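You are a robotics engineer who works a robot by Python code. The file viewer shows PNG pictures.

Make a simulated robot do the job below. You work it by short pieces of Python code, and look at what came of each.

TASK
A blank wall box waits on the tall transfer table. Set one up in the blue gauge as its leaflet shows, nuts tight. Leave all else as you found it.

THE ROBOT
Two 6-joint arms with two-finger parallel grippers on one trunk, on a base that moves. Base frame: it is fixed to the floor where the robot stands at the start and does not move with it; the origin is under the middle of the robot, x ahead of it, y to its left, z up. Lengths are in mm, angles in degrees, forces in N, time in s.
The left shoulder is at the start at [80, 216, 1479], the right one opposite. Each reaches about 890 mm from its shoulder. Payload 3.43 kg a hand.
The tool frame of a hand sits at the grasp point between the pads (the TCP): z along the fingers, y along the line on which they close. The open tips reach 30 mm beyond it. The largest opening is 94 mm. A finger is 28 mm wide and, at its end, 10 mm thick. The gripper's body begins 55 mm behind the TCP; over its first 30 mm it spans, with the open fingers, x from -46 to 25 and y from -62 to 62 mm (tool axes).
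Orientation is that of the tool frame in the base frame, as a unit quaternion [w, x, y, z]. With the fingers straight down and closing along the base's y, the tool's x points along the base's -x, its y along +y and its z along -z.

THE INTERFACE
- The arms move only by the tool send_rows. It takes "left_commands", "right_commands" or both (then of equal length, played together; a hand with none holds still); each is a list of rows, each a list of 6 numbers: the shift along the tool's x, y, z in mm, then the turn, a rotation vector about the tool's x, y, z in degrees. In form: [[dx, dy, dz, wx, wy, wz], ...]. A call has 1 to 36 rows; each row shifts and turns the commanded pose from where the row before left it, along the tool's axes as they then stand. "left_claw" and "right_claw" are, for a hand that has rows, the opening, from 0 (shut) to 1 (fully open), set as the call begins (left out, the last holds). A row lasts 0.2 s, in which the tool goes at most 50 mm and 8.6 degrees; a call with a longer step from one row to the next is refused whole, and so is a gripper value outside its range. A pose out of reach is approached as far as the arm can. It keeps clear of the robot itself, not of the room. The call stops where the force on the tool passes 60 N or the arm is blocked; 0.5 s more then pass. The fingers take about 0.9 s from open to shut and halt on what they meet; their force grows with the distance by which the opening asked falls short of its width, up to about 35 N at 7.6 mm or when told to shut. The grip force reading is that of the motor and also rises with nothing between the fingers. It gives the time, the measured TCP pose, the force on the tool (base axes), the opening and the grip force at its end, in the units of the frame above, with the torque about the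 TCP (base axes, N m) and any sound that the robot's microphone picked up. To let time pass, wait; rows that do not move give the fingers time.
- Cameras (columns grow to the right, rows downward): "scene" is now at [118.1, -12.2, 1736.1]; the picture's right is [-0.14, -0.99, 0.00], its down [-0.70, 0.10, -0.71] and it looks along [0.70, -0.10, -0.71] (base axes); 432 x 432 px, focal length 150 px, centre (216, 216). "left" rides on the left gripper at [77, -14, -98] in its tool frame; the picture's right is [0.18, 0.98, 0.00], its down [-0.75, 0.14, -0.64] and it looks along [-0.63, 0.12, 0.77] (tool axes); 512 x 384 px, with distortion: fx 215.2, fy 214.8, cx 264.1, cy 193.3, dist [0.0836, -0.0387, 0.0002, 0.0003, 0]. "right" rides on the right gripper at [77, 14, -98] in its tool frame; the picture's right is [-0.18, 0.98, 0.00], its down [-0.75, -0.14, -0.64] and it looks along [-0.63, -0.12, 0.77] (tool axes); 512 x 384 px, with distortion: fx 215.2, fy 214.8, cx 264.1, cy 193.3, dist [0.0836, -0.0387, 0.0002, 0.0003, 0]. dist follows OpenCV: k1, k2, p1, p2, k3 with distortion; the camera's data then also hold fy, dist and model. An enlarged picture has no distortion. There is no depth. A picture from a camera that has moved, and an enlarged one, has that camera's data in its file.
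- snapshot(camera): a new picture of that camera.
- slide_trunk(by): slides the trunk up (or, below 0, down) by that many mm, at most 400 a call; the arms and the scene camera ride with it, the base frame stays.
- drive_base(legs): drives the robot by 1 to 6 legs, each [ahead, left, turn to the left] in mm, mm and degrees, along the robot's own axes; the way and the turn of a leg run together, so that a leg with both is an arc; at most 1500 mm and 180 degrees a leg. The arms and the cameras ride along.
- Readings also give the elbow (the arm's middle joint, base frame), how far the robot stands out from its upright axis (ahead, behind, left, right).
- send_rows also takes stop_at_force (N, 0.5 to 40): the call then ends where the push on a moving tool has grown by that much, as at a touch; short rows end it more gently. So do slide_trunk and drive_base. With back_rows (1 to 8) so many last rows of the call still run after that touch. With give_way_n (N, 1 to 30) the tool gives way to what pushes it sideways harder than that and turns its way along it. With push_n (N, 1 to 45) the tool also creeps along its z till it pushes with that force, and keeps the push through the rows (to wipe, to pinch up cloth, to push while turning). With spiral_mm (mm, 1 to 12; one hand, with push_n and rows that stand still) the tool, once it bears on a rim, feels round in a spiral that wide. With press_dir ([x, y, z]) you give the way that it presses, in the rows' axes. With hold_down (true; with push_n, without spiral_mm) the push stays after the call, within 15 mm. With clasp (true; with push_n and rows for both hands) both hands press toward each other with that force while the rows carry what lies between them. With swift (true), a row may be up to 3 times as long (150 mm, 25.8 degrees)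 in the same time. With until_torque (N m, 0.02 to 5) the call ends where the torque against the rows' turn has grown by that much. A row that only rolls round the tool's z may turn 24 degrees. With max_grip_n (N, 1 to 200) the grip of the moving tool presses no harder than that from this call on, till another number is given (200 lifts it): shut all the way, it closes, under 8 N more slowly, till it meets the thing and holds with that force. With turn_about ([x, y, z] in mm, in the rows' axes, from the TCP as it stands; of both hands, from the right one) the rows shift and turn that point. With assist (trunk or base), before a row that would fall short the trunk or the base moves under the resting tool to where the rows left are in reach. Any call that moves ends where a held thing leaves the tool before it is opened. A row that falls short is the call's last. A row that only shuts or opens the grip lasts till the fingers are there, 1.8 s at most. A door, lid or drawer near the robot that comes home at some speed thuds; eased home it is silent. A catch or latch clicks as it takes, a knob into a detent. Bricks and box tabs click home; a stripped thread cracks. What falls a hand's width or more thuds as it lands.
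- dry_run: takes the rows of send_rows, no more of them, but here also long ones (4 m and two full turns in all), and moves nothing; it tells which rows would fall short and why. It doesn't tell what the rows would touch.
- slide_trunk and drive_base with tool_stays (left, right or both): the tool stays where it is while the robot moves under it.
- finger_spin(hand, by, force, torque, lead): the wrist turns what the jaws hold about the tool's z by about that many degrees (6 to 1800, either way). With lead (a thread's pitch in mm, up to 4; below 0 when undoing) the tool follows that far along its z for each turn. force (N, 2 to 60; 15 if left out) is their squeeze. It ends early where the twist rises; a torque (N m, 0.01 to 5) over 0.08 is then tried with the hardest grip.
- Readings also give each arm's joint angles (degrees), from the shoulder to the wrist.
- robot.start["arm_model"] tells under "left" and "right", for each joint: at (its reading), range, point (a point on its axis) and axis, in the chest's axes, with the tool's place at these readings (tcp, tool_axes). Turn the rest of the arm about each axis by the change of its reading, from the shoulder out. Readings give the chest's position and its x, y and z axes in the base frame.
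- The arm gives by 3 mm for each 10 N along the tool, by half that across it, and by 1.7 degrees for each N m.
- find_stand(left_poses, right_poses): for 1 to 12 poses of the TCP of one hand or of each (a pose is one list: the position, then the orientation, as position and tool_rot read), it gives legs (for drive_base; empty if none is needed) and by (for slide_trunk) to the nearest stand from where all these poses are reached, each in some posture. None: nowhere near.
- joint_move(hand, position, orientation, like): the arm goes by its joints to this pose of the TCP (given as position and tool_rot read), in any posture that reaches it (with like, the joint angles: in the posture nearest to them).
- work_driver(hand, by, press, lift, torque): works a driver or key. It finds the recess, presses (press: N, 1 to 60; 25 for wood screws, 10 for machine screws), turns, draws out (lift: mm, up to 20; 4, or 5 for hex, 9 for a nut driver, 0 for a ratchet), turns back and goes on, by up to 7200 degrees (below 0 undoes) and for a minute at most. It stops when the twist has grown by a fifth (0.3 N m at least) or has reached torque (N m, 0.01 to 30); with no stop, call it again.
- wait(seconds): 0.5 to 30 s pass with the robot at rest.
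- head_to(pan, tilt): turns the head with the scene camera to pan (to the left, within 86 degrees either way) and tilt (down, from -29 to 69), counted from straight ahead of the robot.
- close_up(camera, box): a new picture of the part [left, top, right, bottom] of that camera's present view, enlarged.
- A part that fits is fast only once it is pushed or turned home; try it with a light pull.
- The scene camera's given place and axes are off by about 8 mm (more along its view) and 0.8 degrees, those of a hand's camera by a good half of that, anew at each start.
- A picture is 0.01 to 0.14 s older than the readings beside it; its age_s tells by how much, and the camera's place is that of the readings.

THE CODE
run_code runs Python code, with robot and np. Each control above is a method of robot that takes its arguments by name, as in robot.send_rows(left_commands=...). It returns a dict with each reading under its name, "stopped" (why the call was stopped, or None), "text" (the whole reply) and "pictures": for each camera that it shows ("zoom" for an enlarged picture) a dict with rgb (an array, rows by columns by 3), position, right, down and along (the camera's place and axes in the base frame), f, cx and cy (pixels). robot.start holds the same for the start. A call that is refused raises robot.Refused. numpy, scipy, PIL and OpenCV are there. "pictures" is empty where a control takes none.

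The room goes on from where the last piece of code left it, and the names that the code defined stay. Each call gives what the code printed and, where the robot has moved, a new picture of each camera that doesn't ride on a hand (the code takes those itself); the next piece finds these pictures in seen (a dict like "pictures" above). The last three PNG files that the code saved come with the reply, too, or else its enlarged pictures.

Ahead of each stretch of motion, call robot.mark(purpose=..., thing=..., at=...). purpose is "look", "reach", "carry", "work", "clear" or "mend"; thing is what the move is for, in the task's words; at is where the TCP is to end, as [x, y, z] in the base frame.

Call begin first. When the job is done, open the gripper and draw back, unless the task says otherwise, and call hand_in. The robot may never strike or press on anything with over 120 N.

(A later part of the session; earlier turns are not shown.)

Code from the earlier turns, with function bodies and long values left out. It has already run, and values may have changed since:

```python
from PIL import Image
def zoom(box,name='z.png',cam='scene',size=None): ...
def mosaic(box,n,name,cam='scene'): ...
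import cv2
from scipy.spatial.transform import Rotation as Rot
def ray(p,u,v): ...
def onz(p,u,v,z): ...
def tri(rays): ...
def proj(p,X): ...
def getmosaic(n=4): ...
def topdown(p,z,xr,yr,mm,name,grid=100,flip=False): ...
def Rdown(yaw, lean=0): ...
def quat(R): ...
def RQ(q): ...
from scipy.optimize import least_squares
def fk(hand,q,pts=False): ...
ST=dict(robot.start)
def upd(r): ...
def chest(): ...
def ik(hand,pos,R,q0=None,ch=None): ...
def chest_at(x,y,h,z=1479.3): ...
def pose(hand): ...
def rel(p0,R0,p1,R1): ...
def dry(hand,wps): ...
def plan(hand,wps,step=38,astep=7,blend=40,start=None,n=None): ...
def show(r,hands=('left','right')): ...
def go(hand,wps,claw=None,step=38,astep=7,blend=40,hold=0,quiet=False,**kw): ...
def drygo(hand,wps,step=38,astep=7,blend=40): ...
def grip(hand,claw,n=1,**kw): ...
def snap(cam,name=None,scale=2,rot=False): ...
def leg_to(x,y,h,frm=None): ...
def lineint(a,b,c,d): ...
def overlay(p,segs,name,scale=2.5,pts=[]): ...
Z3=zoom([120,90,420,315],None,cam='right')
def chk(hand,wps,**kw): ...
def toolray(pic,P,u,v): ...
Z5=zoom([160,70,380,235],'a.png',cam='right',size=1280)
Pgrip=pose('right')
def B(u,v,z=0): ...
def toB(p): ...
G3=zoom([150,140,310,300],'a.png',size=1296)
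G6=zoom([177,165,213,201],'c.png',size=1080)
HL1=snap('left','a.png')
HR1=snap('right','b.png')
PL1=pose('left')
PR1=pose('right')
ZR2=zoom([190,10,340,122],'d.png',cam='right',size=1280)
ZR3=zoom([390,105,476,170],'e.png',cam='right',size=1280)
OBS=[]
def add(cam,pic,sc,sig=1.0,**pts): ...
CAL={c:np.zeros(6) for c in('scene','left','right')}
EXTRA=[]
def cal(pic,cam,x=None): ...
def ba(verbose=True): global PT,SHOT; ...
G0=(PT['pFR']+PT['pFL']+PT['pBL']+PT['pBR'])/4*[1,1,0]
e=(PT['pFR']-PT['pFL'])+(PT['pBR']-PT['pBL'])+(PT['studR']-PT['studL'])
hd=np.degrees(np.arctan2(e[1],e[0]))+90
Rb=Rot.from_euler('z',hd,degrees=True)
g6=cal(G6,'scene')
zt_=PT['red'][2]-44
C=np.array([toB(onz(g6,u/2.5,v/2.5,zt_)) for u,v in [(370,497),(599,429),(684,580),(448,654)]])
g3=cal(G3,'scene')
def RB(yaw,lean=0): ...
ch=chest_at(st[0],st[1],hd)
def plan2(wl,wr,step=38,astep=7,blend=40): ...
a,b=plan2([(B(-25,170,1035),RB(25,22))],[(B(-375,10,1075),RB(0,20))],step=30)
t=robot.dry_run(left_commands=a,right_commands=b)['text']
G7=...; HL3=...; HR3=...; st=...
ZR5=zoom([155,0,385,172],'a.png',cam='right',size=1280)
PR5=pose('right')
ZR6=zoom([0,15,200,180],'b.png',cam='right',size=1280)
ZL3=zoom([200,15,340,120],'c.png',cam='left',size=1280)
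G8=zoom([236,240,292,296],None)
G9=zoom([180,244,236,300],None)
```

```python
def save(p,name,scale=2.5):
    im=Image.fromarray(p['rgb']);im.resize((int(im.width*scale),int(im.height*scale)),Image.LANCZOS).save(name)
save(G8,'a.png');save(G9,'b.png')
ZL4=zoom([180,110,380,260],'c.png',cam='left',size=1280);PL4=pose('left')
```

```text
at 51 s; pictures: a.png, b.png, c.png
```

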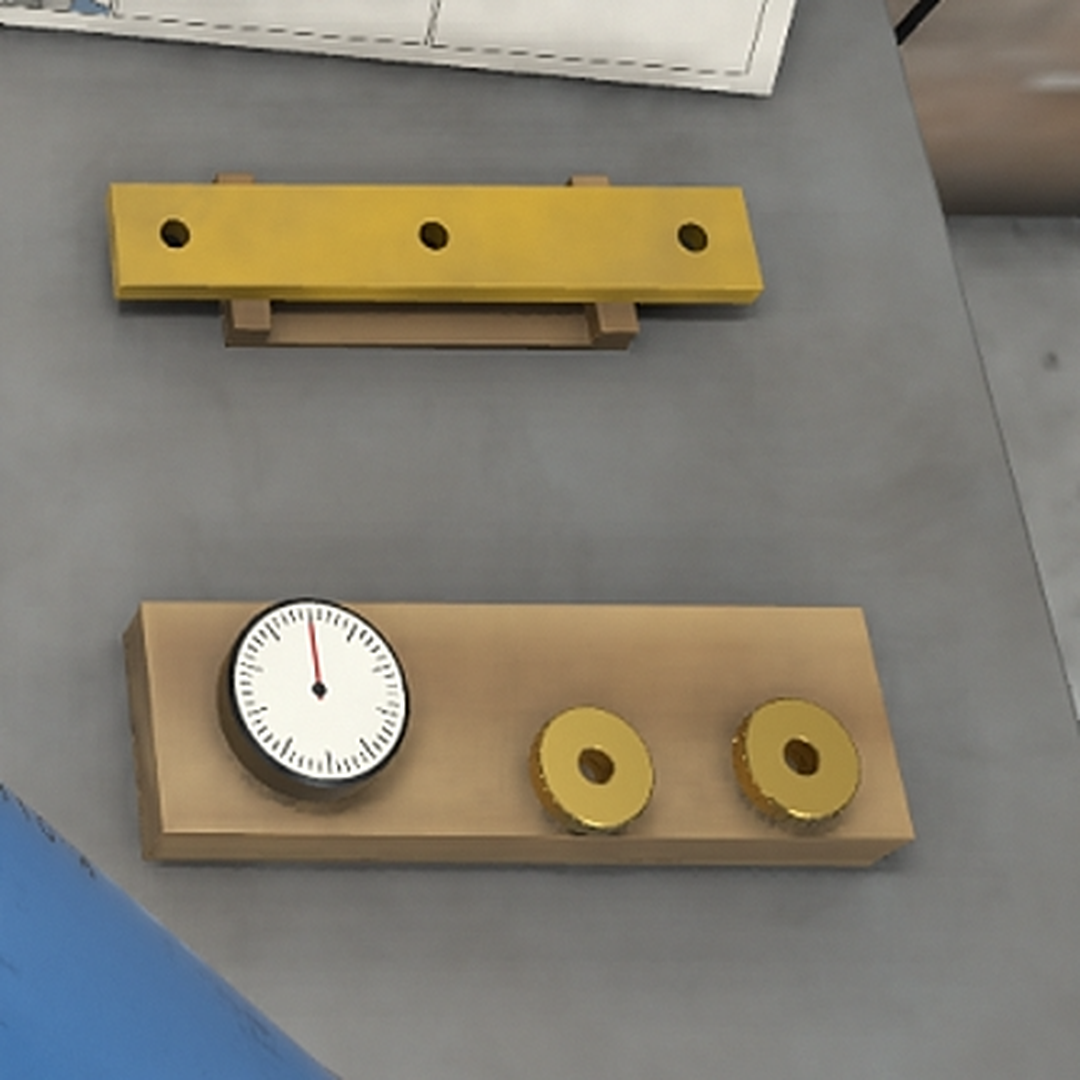

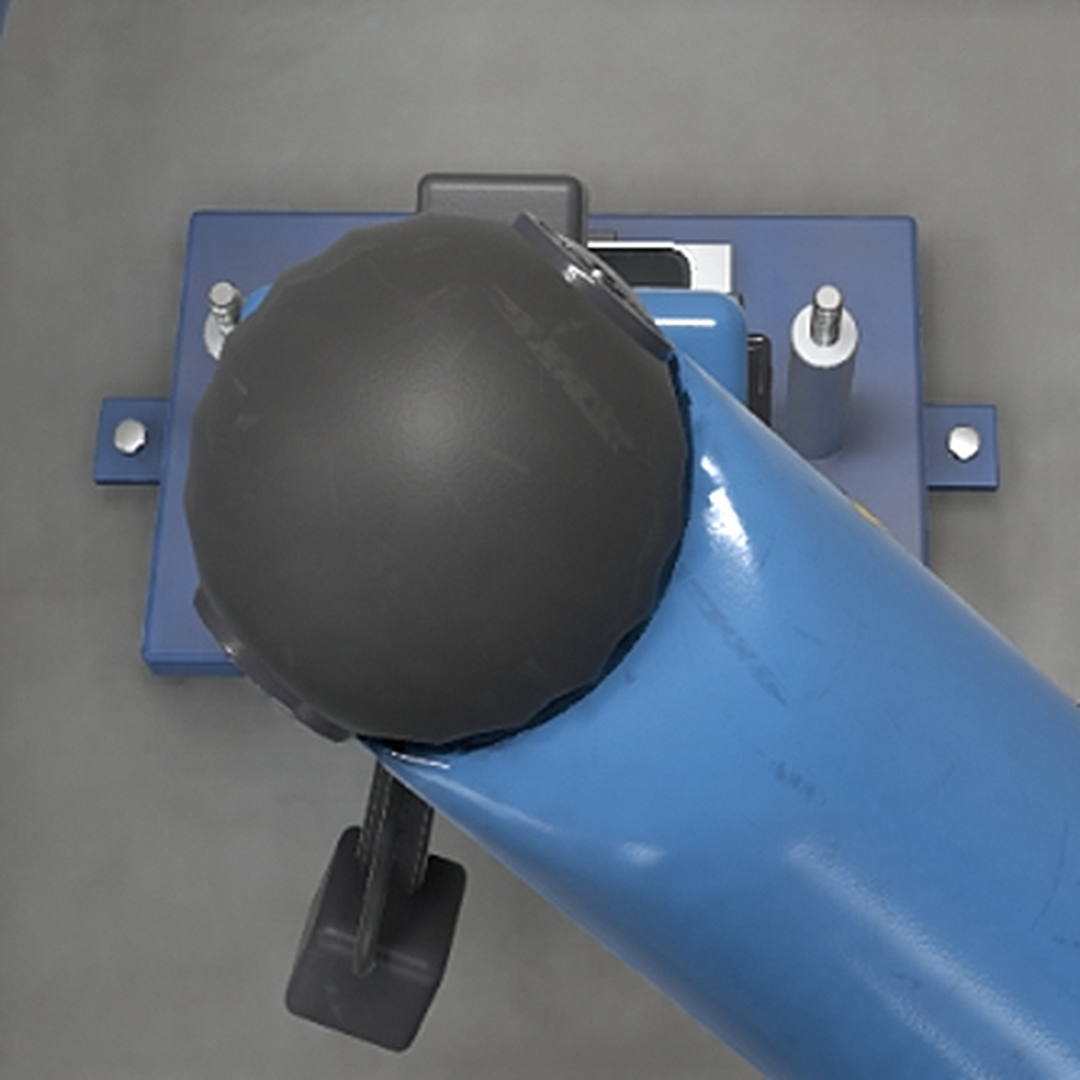

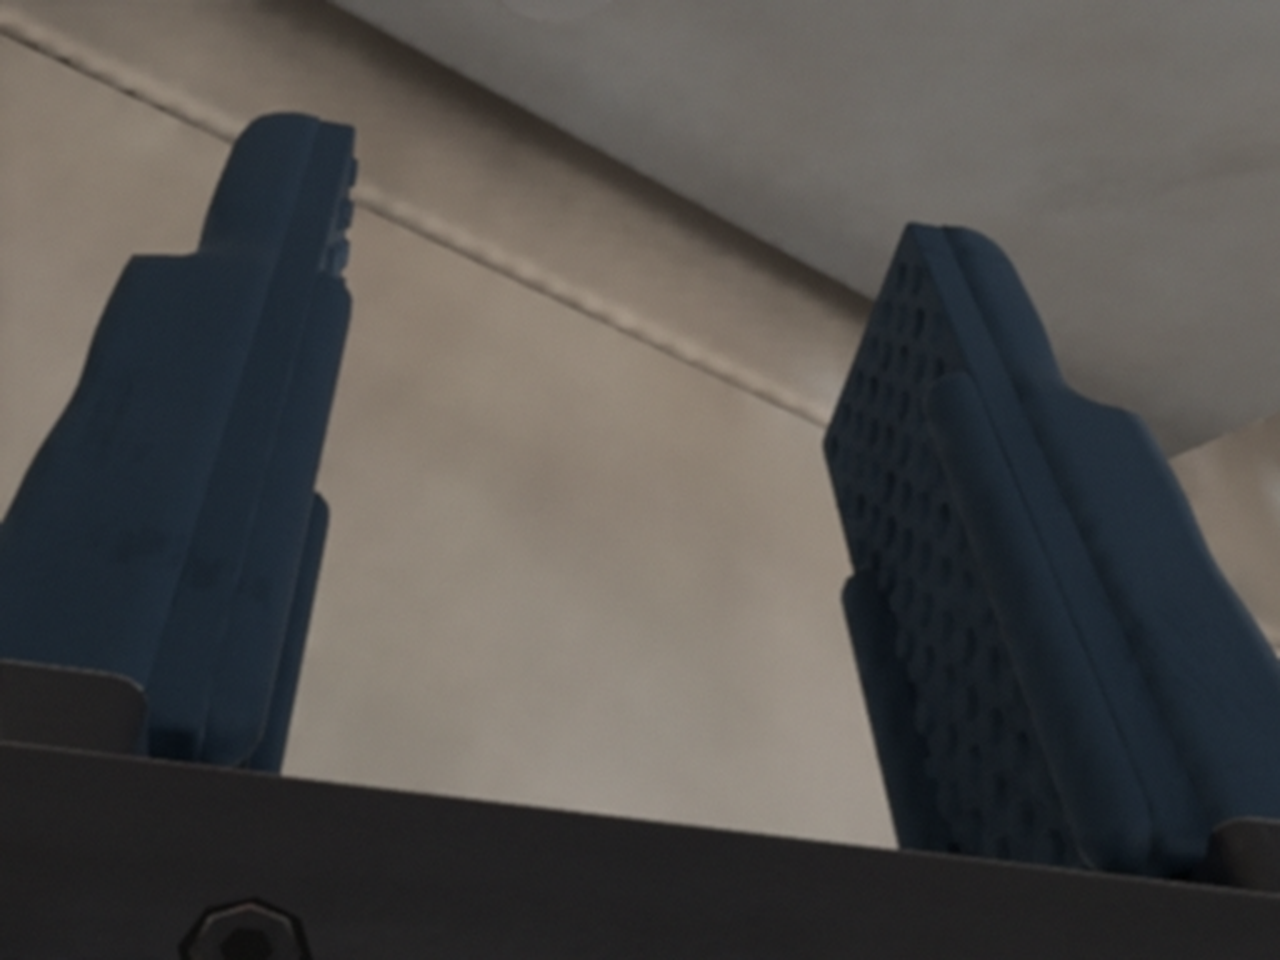

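```python
add('right',ZR5,2.5,1,pFR=(310,199),pFL=(853,65),sR=(136,475),sL=(1153,248),shL=(1058,557),studL=(1096,660))
add('right',ZR6,2.5,1,dial=(380,444),hL=(951,775),hM=(720,818),hR=(499,860),leafR=(563,925))
add('left',ZL3,2.5,1,red=(603,787))
add('scene',G7,2.5,.7,nut1=(545,517),nut2=(749,513))
add('scene',G8,2.5,.7,hL=(175,234),hM=(434,236),hR=(693,237),dial=(319,689),nut1=(596,765),nut2=(801,757),leafR=(772,95))
add('scene',G9,2.5,.7,sL=(129,435),sR=(964,442),studL=(222,294),studR=(828,298))
TOBS=[]
def addT(cam,pic,P,sc,sig,lst):
    for name,sgn,off,(u,v) in lst:
        o,d=ray(pic,u/sc,v/sc);C=np.stack([pic['right'],pic['down'],pic['along']],1);Ri=P[1].inv()
        TOBS.append(dict(cam=cam,name=name,sgn=sgn,off=off,o=Ri.apply(o-P[0]),C=Ri.as_matrix()@C,dc=C.T@d,sig=sig))
addT('right',HR3,PR5,2,4,[('s1',-1,0,(257,527)),('s2',-1,0,(363,514)),('s2',1,0,(640,482)),('s1',1,0,(770,468)),('c2',-1,0,(177,599)),('c2',1,0,(877,532))])
addT('left',HL3,PL4,2,4,[('s1',-1,0,(271,502)),('s2',-1,0,(434,517)),('s2',1,0,(779,556)),('s1',1,0,(911,572)),('c2',-1,0,(133,592)),('c2',1,0,(1017,665))])
addT('left',ZL4,PL4,2.5,2,[('tn',-1,26,(354,126)),('tn',1,26,(908,223)),('tf',1,26,(824,441))])
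addT('left',HL1,PL1,2,4,[('tn',-1,47,(396,246)),('tn',1,47,(707,301)),('tf',1,47,(673,368))])
P3=(np.array([833.7,-143.3,1195.5]),Rot.from_euler('ZYX',[-6.8,-6.87,0.41],degrees=True)*Rot.from_euler('y',-180,degrees=True))
addT('right',Z3,P3,2.5,3,[('tn',-1,47,(309,273)),('tf',-1,47,(368,405)),('tn',1,47,(913,168))])
TN=['s1','s2','c2','tn','tf'];TX=np.array([[25,45,-62],[25,23,-62],[25,55,-70],[12.5,0,30],[-12.5,0,30.]])
def ba(verbose=True):
    global PT,SHOT,TP
    names=[n for n in dict.fromkeys(o['name'] for o in OBS) if len({o['shot'] for o in OBS if o['name']==n})>1]
    ob=[o for o in OBS if o['name'] in names];shots=list(dict.fromkeys(o['shot'] for o in ob));cams=['scene','left','right']
    X0=[tri([(o['o'],o['C']@o['dc']) for o in ob if o['name']==n])[0] for n in names]
    ci=np.array([cams.index(o['cam']) for o in ob]);si=np.array([shots.index(o['shot']) for o in ob]);ni=np.array([names.index(o['name']) for o in ob])
    O=np.array([o['o'] for o in ob]);C=np.array([o['C'] for o in ob]);D=np.array([o['dc'] for o in ob]);sg=np.array([o['sig'] for o in ob])*1e-3
    tci=np.array([cams.index(o['cam']) for o in TOBS]);tni=np.array([TN.index(o['name']) for o in TOBS]);tO=np.array([o['o'] for o in TOBS]);tC=np.array([o['C'] for o in TOBS]);tD=np.array([o['dc'] for o in TOBS]);tsg=np.array([o['sig'] for o in TOBS])*1e-3
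    tsn=np.array([o['sgn'] for o in TOBS]);toff=np.array([o['off'] for o in TOBS])
    ssig=np.array([[2,2,2,.2,.2,.2] if s_[0]=='scene' else [1,1,1,.15,.15,.15] for s_ in shots])
    def un(x): return x[:18].reshape(3,6),x[33:33+6*len(shots)].reshape(-1,6),x[33+6*len(shots):].reshape(-1,3),x[18:33].reshape(5,3)
    def rs(C,V,e,D,sg):
        pc=np.einsum('nji,nj->ni',C,V)-e[:,:3]
        pc=Rot.from_rotvec(np.radians(e[:,3:])).inv().apply(pc);pc/=np.linalg.norm(pc,axis=1)[:,None]
        return ((pc-D)/sg[:,None]).ravel()
    def f(x):
        K,S,X,T=un(x);TT=T[tni].copy();TT[:,1]=(TT[:,1]+toff)*tsn
        res=[rs(C,X[ni]-O,K[ci]+S[si],D,sg),rs(tC,TT-tO,K[tci],tD,tsg),(K/np.array([[5,5,8,.5,.5,.5],[2.5,2.5,5,.3,.3,.3],[2.5,2.5,5,.3,.3,.3]])).ravel(),(S/ssig).ravel(),
             np.array([(T[3,2]-30)/1,(T[3,2]-T[4,2])/.3,(T[3,0]+T[4,0])/1.5,(T[3,1]-T[4,1])/.2])]
        for g in EXTRA: res.append(np.ravel(g(dict(zip(cams,K)),dict(zip(names,X)))))
        return np.concatenate(res)
    s_=least_squares(f,np.r_[np.ravel([CAL[c] for c in cams]),TX.ravel(),np.zeros(6*len(shots)),np.ravel(X0)],loss='soft_l1',f_scale=2)
    K,S,X,T=un(s_.x);PT=dict(zip(names,X));SHOT=dict(zip(shots,S));TP=dict(zip(TN,T))
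    for c,k in zip(cams,K): CAL[c]=k
    rr=np.linalg.norm(s_.fun[:3*len(ob)].reshape(-1,3),axis=1)
    if verbose:
        for c in cams: print(c,CAL[c])
        for i,n in enumerate(names): print(n,toB(PT[n]),'maxres %.1f'%rr[ni==i].max(),(ni==i).sum())
        for k,v in SHOT.items(): print(k[0],v)
        print(TP,np.linalg.norm(s_.fun[3*len(ob):3*len(ob)+3*len(TOBS)].reshape(-1,3),axis=1))
ba()
z6=cal(Z5,'right')
top=((200,299),(860,167));rt=((949,240),(959,740));bt=((900,796),(420,862));lf=((345,825),(140,380))
cs=[lineint(*top,*lf),lineint(*top,*rt),lineint(*bt,*rt),lineint(*bt,*lf)]
rays=[toolray(z6,Pgrip,u/2.5,v/2.5) for u,v in cs]
def fb(x):
    Q=x[:3]+Rot.from_rotvec(np.radians(x[3:])).apply(np.array([[1,-1,0],[1,1,0],[-1,1,0],[-1,-1,0]])*37.5)
    return np.concatenate([np.cross(q-o,d) for q,(o,d) in zip(Q,rays)]+[x[3:]*.1])
sb=least_squares(fb,[0,0,12,0,0,0]);print('box rim in tool',sb.x,np.abs(sb.fun).max())
```

```text
scene [-3.55  0.97  3.6   0.11 -0.13 -0.22]
left [-7.9   3.82  1.5   0.78 -0.27  0.11]
right [  0.48   2.52 -10.16  -0.08  -0.08  -0.21]
pFR [-54.   -58.82 875.11] maxres 2.1 5
pFL [-53.63  48.27 875.11] maxres 1.7 5
pBL [ 53.08  48.41 875.11] maxres 2.4 4
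pBR [ 53.25 -59.27 875.11] maxres 1.4 2
sR [  -0.73 -127.07  862.91] maxres 0.7 5
studR [ -0.67 -82.69 983.67] maxres 2.0 4
studL [ -0.36  72.66 983.62] maxres 2.0 4
shR [ -0.32 -82.61 956.47] maxres 0.6 3
shL [ -0.35  72.83 955.82] maxres 1.2 2
sL [ -0.46 116.07 862.86] maxres 0.6 4
leafL [175.7   0.3 860.8] maxres 0.5 3
red [339.56 156.07 918.72] maxres 0.8 4
dial [ -61.25 -234.4   918.45] maxres 0.7 4
nut1 [ -77.23 -307.26  907.62] maxres 0.3 4
nut2 [ -74.67 -361.88  907.65] maxres 0.6 4
hL [  78.29 -216.71  883.19] maxres 0.3 4
hM [  78.23 -294.65  882.91] maxres 0.5 4
hR [  77.99 -372.66  883.2 ] maxres 0.3 4
leafTL [ 319.92  -13.4  1122.12] maxres 0.3 2
leafTR [ 285.72 -431.68 1117.97] maxres 0.3 2
leafR [ 134.42 -415.89  860.7 ] maxres 2.2 4
scene [-0.54 -0.49  0.38 -0.05  0.02  0.02]
left [-0.29  0.22  0.46 -0.22  0.    0.24]
right [ 0.02  0.26 -0.12  0.25  0.01  0.06]
scene [-0.27 -0.26 -0.48  0.09 -0.03 -0.01]
right [-0.95 -0.41 -0.16  0.15 -0.01 -0.07]
left [ 0.65  0.58  0.24 -0.06  0.05  0.02]
scene [ 0.27  0.93  0.32 -0.02 -0.01 -0.04]
{'s1': array([ 24.11,  40.72, -67.31]), 's2': array([ 23.81,  22.45, -67.16]), 'c2': array([ 22.92,  48.77, -77.57]), 'tn': array([14.  ,  2.14, 30.66]), 'tf': array([-13.85,   2.15,  30.7 ])} [0.64 0.47 0.96 0.85 0.45 0.29 0.82 0.69 0.48 0.46 0.7  0.65 1.91 1.44 1.21 6.58 3.55 3.38 1.93 1.32 3.3 ]
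box rim in tool [ 7.68  0.64  5.36  0.31  0.19 -0.44] 0.08908965935975033
at 51 s; pictures: none, as the robot has not moved
```

```python
G0=(PT['pFR']+PT['pFL']+PT['pBL']+PT['pBR'])/4*[1,1,0]
robot.mark(purpose='carry',thing='blank wall box',at=list(B(5,0,932)))
wps=[(B(-8,0,1020),RB(0,5)),(B(5,0,965),RB(0,0))]
chk('right',wps,step=20)
t=drygo('right',wps,step=20)
if 'every' in t:
    r=go('right',wps,step=20);print(toB(r['right_position']))
    ZR7=zoom([120,0,420,225],'a.png',cam='right',size=1280);PR7=pose('right')
    HR7=snap('right','b.png')
```

```text
qmin [ -57.33   -1.87    0.     99.45  -16.97 -113.28   42.83] qmax [ -42.72    5.66    0.    126.13    0.06 -105.15   49.8 ] err 0.0
9 every row is in reach
t 53.2 stopped: None
right [-1402.5, 292.7, 965.2] ypr [173.93  -0.11   0.12] F [0.2, 0.3, -1.2] T [-0.02, -0.03, -0.01] w 74.2 gf 34.9 q [-42.4, 5.6, 0.0, 99.6, -0.1, -105.0, 42.4]
  > right joints allow a turn about the tool's z of: [130.0, -210.0]
base [-1030.3, 298.8, 173.9] chest [-1032.2, 301.3, 1479.4]
[  8.65  -0.09 965.2 ]
at 53 s; pictures: scene, a.png, b.png
```

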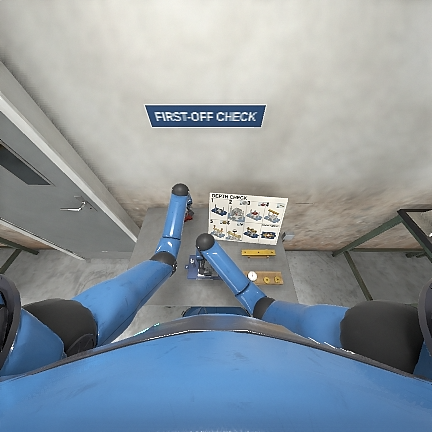

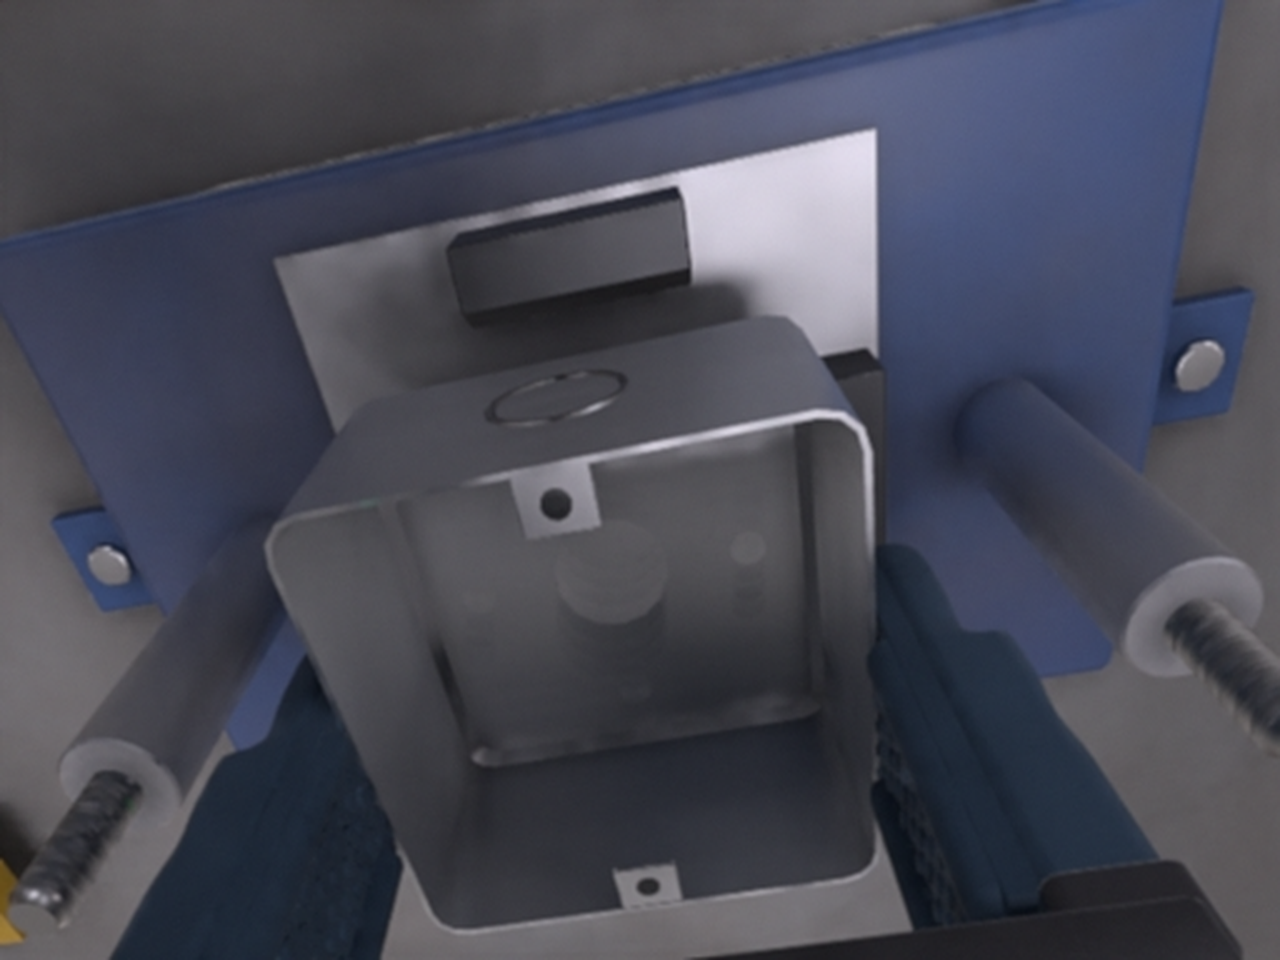

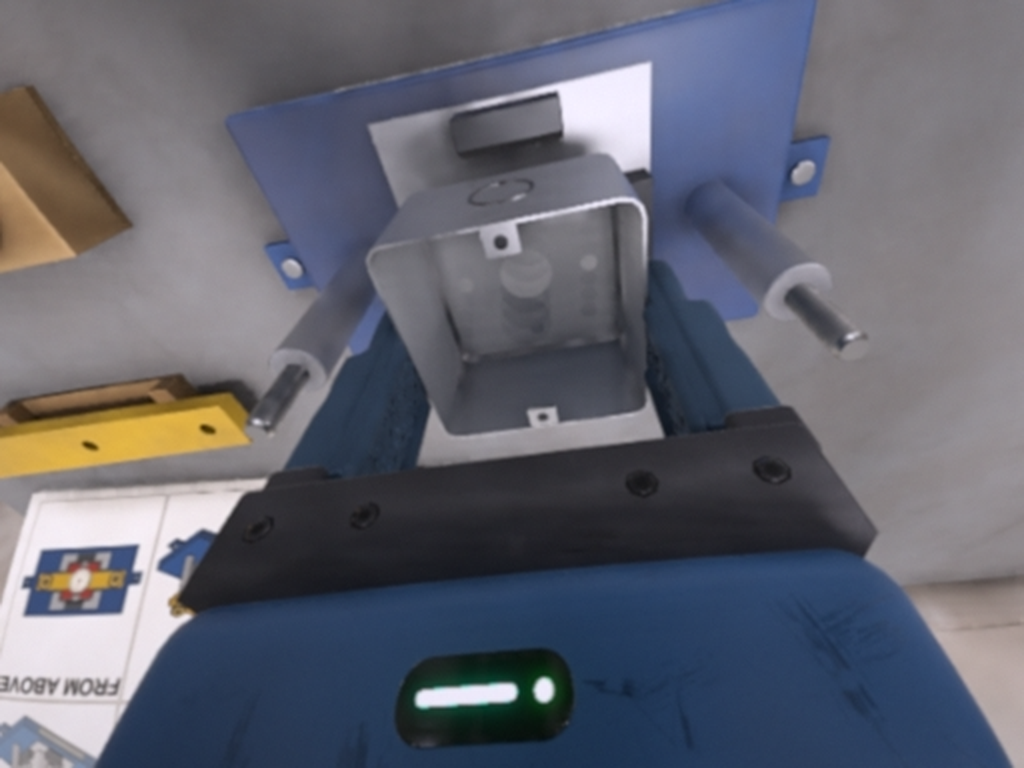

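```python
ZR8=zoom([380,120,460,195],None,cam='right')
def pnp(obs,x0=None):
    # obs: (model point, (o,d)); returns t,R of the model in the rays' frame
    def f(x):
        R=Rot.from_rotvec(np.radians(x[3:]))*R0
        out=[]
        for q,(o,d) in obs:
            v=x[:3]+R.apply(q)-o;out.append(1e3*(v/np.linalg.norm(v)-d))
        return np.concatenate(out)
    t0,R0=x0
    s_=least_squares(f,np.r_[t0,0,0,0],loss='soft_l1')
    return s_.x[:3],Rot.from_rotvec(np.radians(s_.x[3:]))*R0,np.round(np.linalg.norm(s_.fun.reshape(-1,3),axis=1),1)
pts7=dict(pFR=(274,258),pFL=(876,128),sR=(109,567),sL=(1200,367),shR=(121,788),shL=(1194,617),studR=(33,916))
add('right',ZR7,2.5,1,**pts7);add('right',HR7,2,3,studL=(852,347),hL=(207,429),hM=(89,445))
TOBS[:]=[o for o in TOBS if not(o['name'] in('tn','tf') and o['off']==26)]
ba()
z7=cal(ZR7,'right')
G0=(PT['pFR']+PT['pFL']+PT['pBL']+PT['pBR'])/4*[1,1,0];zP=PT['pFR'][2]
GM={k:toB(v)-[0,0,zP] for k,v in PT.items()}
for sc in (1,156/np.linalg.norm(GM['studL']-GM['studR'])):
    t,R,res=pnp([(GM[k]*sc,ray(z7,u/2.5,v/2.5)) for k,(u,v) in pts7.items()],(B(0,0,zP),Rb))
    print('gauge',sc,toB(t),np.degrees((Rb.inv()*R).as_rotvec()),res)
top=((320,507),(810,409));rt=((872,450),(875,840));bt=((840,882),(480,932));lf=((425,900),(268,565))
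cs=[lineint(*top,*lf),lineint(*top,*rt),lineint(*bt,*rt),lineint(*bt,*lf)]
BXM=np.array([[-1,-1,0],[-1,1,0],[1,1,0],[1,-1,0]])*37.5
t2,R2,res=pnp([(q,ray(z7,u/2.5,v/2.5)) for q,(u,v) in zip(BXM,cs)],(B(0,0,955),Rb))
print('box',toB(t2),np.degrees((Rb.inv()*R2).as_rotvec()),res,'tcp',toB(PR7[0]))
print('inner edge front block',toB(onz(z7,478/2.5,326/2.5,t[2])),toB(onz(z7,690/2.5,282/2.5,t[2])))
print('box bottom edge',toB(onz(z7,400/2.5,393/2.5,t2[2]-48.5)),toB(onz(z7,750/2.5,318/2.5,t2[2]-48.5)))
```

```text
scene [-0.99  0.1   3.48  0.09 -0.3  -0.3 ]
left [-6.26  3.94  2.28  0.73 -0.1   0.14]
right [-1.03  2.65 -8.45  0.08  0.2  -0.18]
pFR [-52.37 -52.94 873.54] maxres 2.3 6
pFL [-52.32  54.29 873.54] maxres 1.6 6
pBL [ 54.71  54.72 873.55] maxres 2.2 4
pBR [ 54.9  -53.56 873.54] maxres 1.2 2
sR [   1.83 -121.22  860.41] maxres 0.8 6
studR [  1.11 -77.24 982.81] maxres 2.4 5
studL [  0.86  78.61 982.65] maxres 2.0 5
shR [  1.55 -77.03 955.25] maxres 0.5 4
shL [  0.07  78.51 955.84] maxres 1.2 3
sL [  1.45 122.73 860.38] maxres 0.5 5
leafL [177.24   6.84 859.43] maxres 0.5 3
red [340.17 163.3  917.98] maxres 0.7 4
dial [ -58.59 -229.36  916.05] maxres 0.7 4
nut1 [ -74.39 -302.48  905.24] maxres 0.3 4
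nut2 [ -71.68 -357.26  905.27] maxres 0.6 4
hL [  81.63 -211.24  880.11] maxres 0.5 5
hM [  81.67 -289.33  879.89] maxres 0.5 5
hR [  81.73 -367.56  880.1 ] maxres 0.4 4
leafTL [ 322.88   -6.8  1120.48] maxres 0.3 2
leafTR [ 289.96 -426.3  1115.79] maxres 0.3 2
leafR [ 138.77 -410.91  857.01] maxres 2.0 4
scene [-0.39 -0.74  0.42 -0.08  0.01 -0.01]
left [-1.34  0.1   0.25 -0.16 -0.08  0.13]
right [-0.09  0.31  0.23  0.19 -0.04  0.04]
scene [ 0.07 -0.28 -0.6   0.06  0.02  0.02]
right [ 0.   -0.56 -0.27  0.1  -0.01 -0.09]
left [ 0.02  0.56  0.23 -0.05  0.    0.  ]
scene [ 0.16  1.06  0.39  0.03 -0.08 -0.06]
right [ 0.64 -0.57 -0.43  0.11  0.03 -0.01]
{'s1': array([ 28.33,  36.89, -69.75]), 's2': array([ 28.06,  20.34, -69.62]), 'c2': array([ 27.19,  44.24, -79.01]), 'tn': array([14.26,  2.03, 30.83]), 'tf': array([-13.79,   2.04,  30.84])} [0.84 0.36 0.77 0.61 0.69 0.81 0.62 0.59 0.38 0.64 1.04 1.06 3.56 2.62 2.04 1.28 1.63 3.34]
gauge 1 [  0.96  -0.9  873.74] [-0.02 -0.12 -0.02] [0.7 0.2 0.4 0.5 0.1 0.1 0.5]
gauge 1.0009754828575756 [  1.03  -0.92 873.55] [-0.02 -0.12 -0.02] [0.7 0.2 0.4 0.5 0.1 0.1 0.5]
box [  1.14  -2.38 958.03] [ 0.14 -0.26  0.91] [0.6 0.3 7.4 3.4] tcp [  7.42  -0.72 965.2 ]
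inner edge front block [-35.32 -21.11 873.55] [-35.47  19.09 873.55]
box bottom edge [-35.14 -30.01 909.53] [-36.    26.16 909.53]
at 53 s; pictures: 182_zoom.png
```

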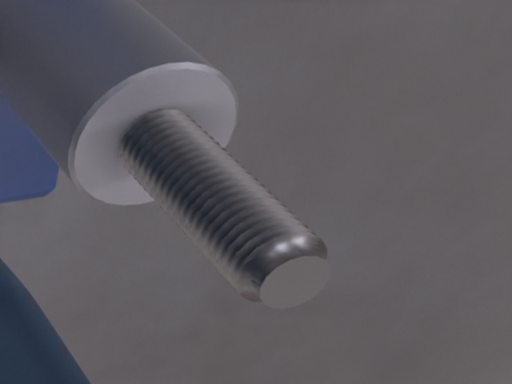

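```python
z6=cal(Z5,'right')
top=((200,299),(860,167));rt=((949,240),(959,740));bt=((900,796),(420,862));lf=((345,825),(140,380))
cs=[lineint(*top,*lf),lineint(*top,*rt),lineint(*bt,*rt),lineint(*bt,*lf)]
rays=[toolray(z6,Pgrip,u/2.5,v/2.5) for u,v in cs]
sb=least_squares(fb,[0,0,12,0,0,0]);print('box rim in tool',sb.x,np.abs(sb.fun).max())
bc=PR7[0]+PR7[1].apply(sb.x[:3]);Rbx=PR7[1]*Rot.from_rotvec(np.radians(sb.x[3:]))*Rot.from_euler('y',180,degrees=True)
print(toB(bc),np.degrees((Rb.inv()*Rbx).as_rotvec()))
S5=np.r_[BXM,BXM[:1]]
overlay(z7,[bc+Rbx.apply(S5),bc+Rbx.apply(S5-[0,0,50]),t+R.apply(S5*38.5/37.5),t+R.apply(S5*53.7/37.5)],'a.png')
```

```text
box rim in tool [ 6.95 -0.35  6.8   0.06  0.3  -0.59] 0.08941482740498685
[  0.48  -1.06 958.38] [0.06 0.19 0.7 ]
at 53 s; pictures: a.png
```

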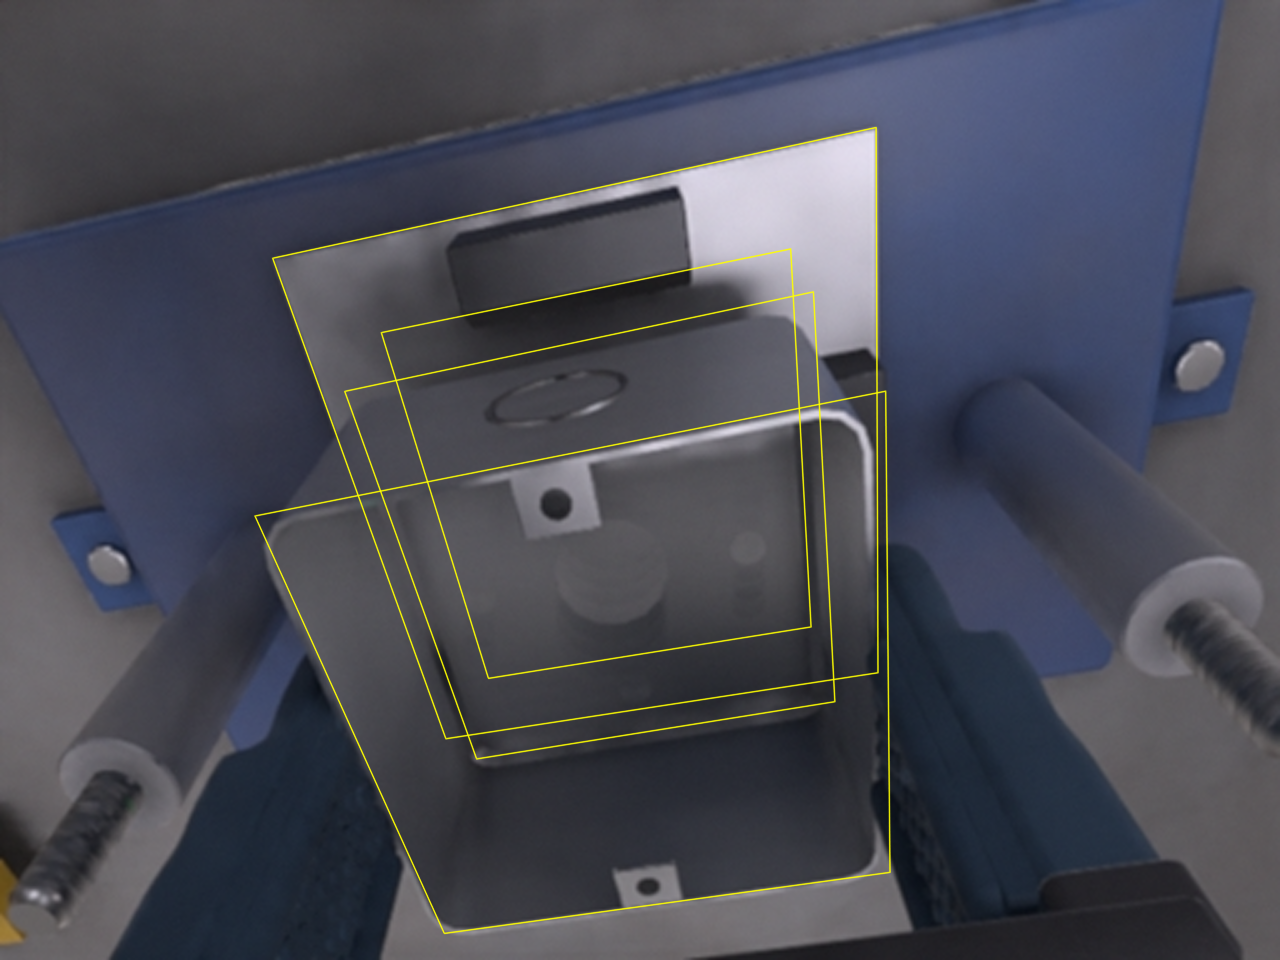

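```python
def warp_to(src,dst):
    H,Wd=dst['rgb'].shape[:2]
    u,v=np.meshgrid(np.arange(Wd)+.5,np.arange(H)+.5)
    d=dst['along']+((u-dst['cx'])/dst['f'])[...,None]*dst['right']+((v-dst['cy'])/dst['f'])[...,None]*dst['down']
    uv=proj(src,src['position']+d.reshape(-1,3)*100)-(0 if 'dist' in src else .5)
    return cv2.remap(src['rgb'],uv[:,0].reshape(H,Wd).astype(np.float32),uv[:,1].reshape(H,Wd).astype(np.float32),cv2.INTER_CUBIC)
def cmp(z,raw):
    a=cv2.cvtColor(warp_to(raw,z),cv2.COLOR_RGB2GRAY).astype(np.float32);b=cv2.cvtColor(z['rgb'],cv2.COLOR_RGB2GRAY).astype(np.float32)
    m=(cv2.erode((a>0).astype(np.uint8),np.ones((15,15),np.uint8)))
    cc,M=cv2.findTransformECC(b,a,np.eye(2,3,dtype=np.float32),cv2.MOTION_AFFINE,(3,200,1e-6),m,7)
    return round(cc,3),M
np.set_printoptions(precision=4)
for bx in ([120,0,420,225],[160,70,380,235],[200,60,340,165],[300,50,460,190],[100,60,240,230]):
    z=zoom(bx,None,cam='right');print(bx,{k:z[k] for k in('f','cx','cy','position')},cmp(z,HR7))
print(Z5['f'],Z5['cx'],Z5['cy'])
for pic,P in((Z5,Pgrip),(ZR7,PR7),(ZR5,PR5),(HR1,PR1)):
    print(P[1].inv().apply(pic['position']-P[0]),P[1].inv().apply(pic['along']),P[1].inv().apply(pic['right']))
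np.set_printoptions(precision=2)
ZR9=zoom([160,70,380,235],'a.png',cam='right',size=1280)
```

```text
[120, 0, 420, 225] {'f': 378.8, 'cx': 246.4, 'cy': 327.8, 'position': array([-1326.8,   271.5,  1061.6])} (0.985, array([[ 0.9997,  0.0007, -0.9136],
       [ 0.0008,  0.9995, -0.9848]], dtype=float32))
[160, 70, 380, 235] {'f': 508.4, 'cx': 242.8, 'cy': 285.5, 'position': array([-1326.8,   271.5,  1061.6])} (0.974, array([[ 1.0006,  0.0002, -1.3182],
       [-0.0008,  1.0009, -0.8874]], dtype=float32))
[200, 60, 340, 165] {'f': 794.7, 'cx': 234.6, 'cy': 484.2, 'position': array([-1326.8,   271.5,  1061.6])} (0.954, array([[ 1.0023,  0.0014, -2.6918],
       [-0.0008,  0.9916,  0.0442]], dtype=float32))
[300, 50, 460, 190] {'f': 606.2, 'cx': -57.9, 'cy': 392.9, 'position': array([-1326.8,   271.5,  1061.6])} (0.977, array([[ 1.0025, -0.0019, -1.3063],
       [-0.0017,  0.9995, -0.9328]], dtype=float32))
[100, 60, 240, 230] {'f': 495.1, 'cx': 465.4, 'cy': 299.5, 'position': array([-1326.8,   271.5,  1061.6])} (0.984, array([[ 0.9998,  0.0002, -1.0795],
       [ 0.0003,  1.0005, -1.235 ]], dtype=float32))
508.4 242.8 285.5
[ 78.1419  14.7116 -97.0721] [-0.6326 -0.1176  0.7657] [-0.1842  0.9829 -0.0012]
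[ 77.3358  13.2741 -96.5187] [-0.6324 -0.1194  0.7654] [-0.1843  0.9828  0.001 ]
[ 75.0302  14.1863 -99.0522] [-0.6317 -0.1174  0.7662] [-0.1868  0.9824 -0.0034]
[ 75.9659  13.8843 -98.4592] [-0.6305 -0.1185  0.7671] [-0.1846  0.9828  0.0002]
at 53 s; pictures: a.png
```

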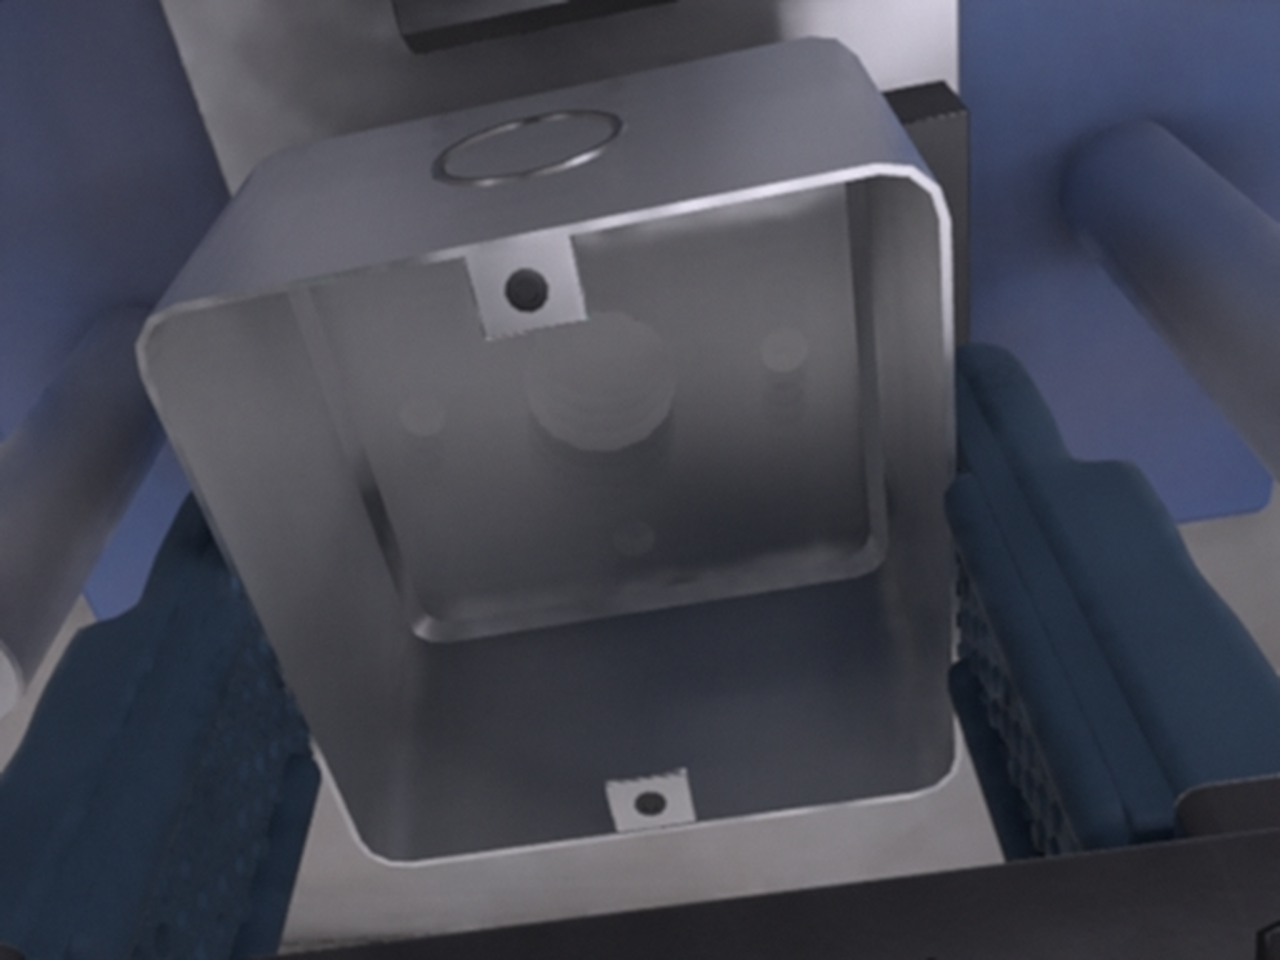

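```python
z9=cal(ZR9,'right')
top=((200,298),(850,166));rt=((950,240),(959,740));bt=((900,796),(420,862));lf=((345,825),(140,380))
cs=[lineint(*top,*lf),lineint(*top,*rt),lineint(*bt,*rt),lineint(*bt,*lf)]
t2,R2,res=pnp([(q,ray(z9,u/2.5,v/2.5)) for q,(u,v) in zip(BXM,cs)],(B(0,0,955),Rb))
print('box',toB(t2),np.degrees((Rb.inv()*R2).as_rotvec()),res,'gauge',toB(t))
print('box in gauge',R.inv().apply(t2+R2.apply([0,0,-50])-t))
overlay(z7,[t2+R2.apply(S5),t2+R2.apply(S5-[0,0,50]),t+R.apply(S5*38.5/37.5),t+R.apply(S5*53.7/37.5)],'a.png')
```

```text
box [  1.07  -2.67 957.98] [-0.15  0.11  0.7 ] [1.5 1.1 0.6 0.6] gauge [  1.03  -0.92 873.55]
box in gauge [ 0.02 -1.89 34.43]
at 53 s; pictures: a.png
```

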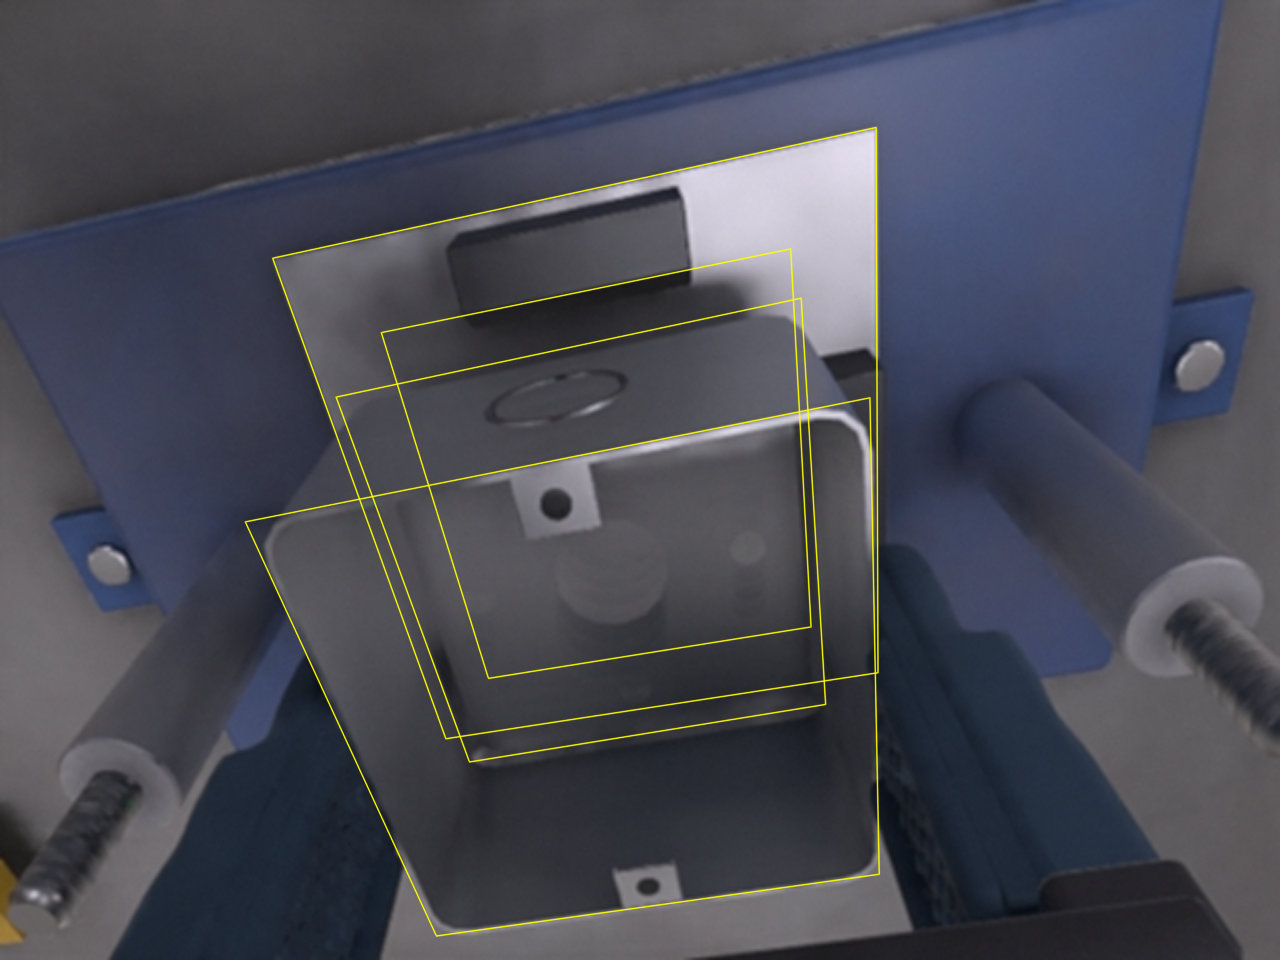

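```python
def dB(u,v,z): return Rb.apply([u,v,z])
def yawed(R,a): return Rot.from_euler('z',a,degrees=True)*R
p,Rr=pose('right')
r=go('right',[(p+dB(0,1.8,-14),yawed(Rr,-.6)),(p+dB(0,1.8,-38),yawed(Rr,-.6))],step=4,blend=3,stop_at_force=6,hold=2)
print(toB(r['right_position']))
ZR10=zoom([120,0,420,225],'a.png',cam='right',size=1280)
```

```text
t 56.4 stopped: stopped in row 13 (right hand): the force on the tool changed by as much as was asked; the commanded pose now lies on the row's line, as far along as the tool got
right [-1401.5, 290.1, 929.3] ypr [173.35  -0.13  -0.22] F [0.5, 0.6, -1.1] T [0.03, 0.02, 0.0] w 74.2 gf 35.0 q [-42.9, 5.4, 0.0, 93.7, -0.3, -99.1, 43.4]
  > right joints allow a turn about the tool's z of: [120.0, -210.0]
  > stopped in row 13 (right hand): the force on the tool changed by as much as was asked; the commanded pose now lies on the row's line, as far along as the tool got
base [-1030.3, 298.7, 173.9] chest [-1032.4, 301.3, 1479.4]
[  6.14   1.76 929.3 ]
at 56 s; pictures: scene, a.png
```

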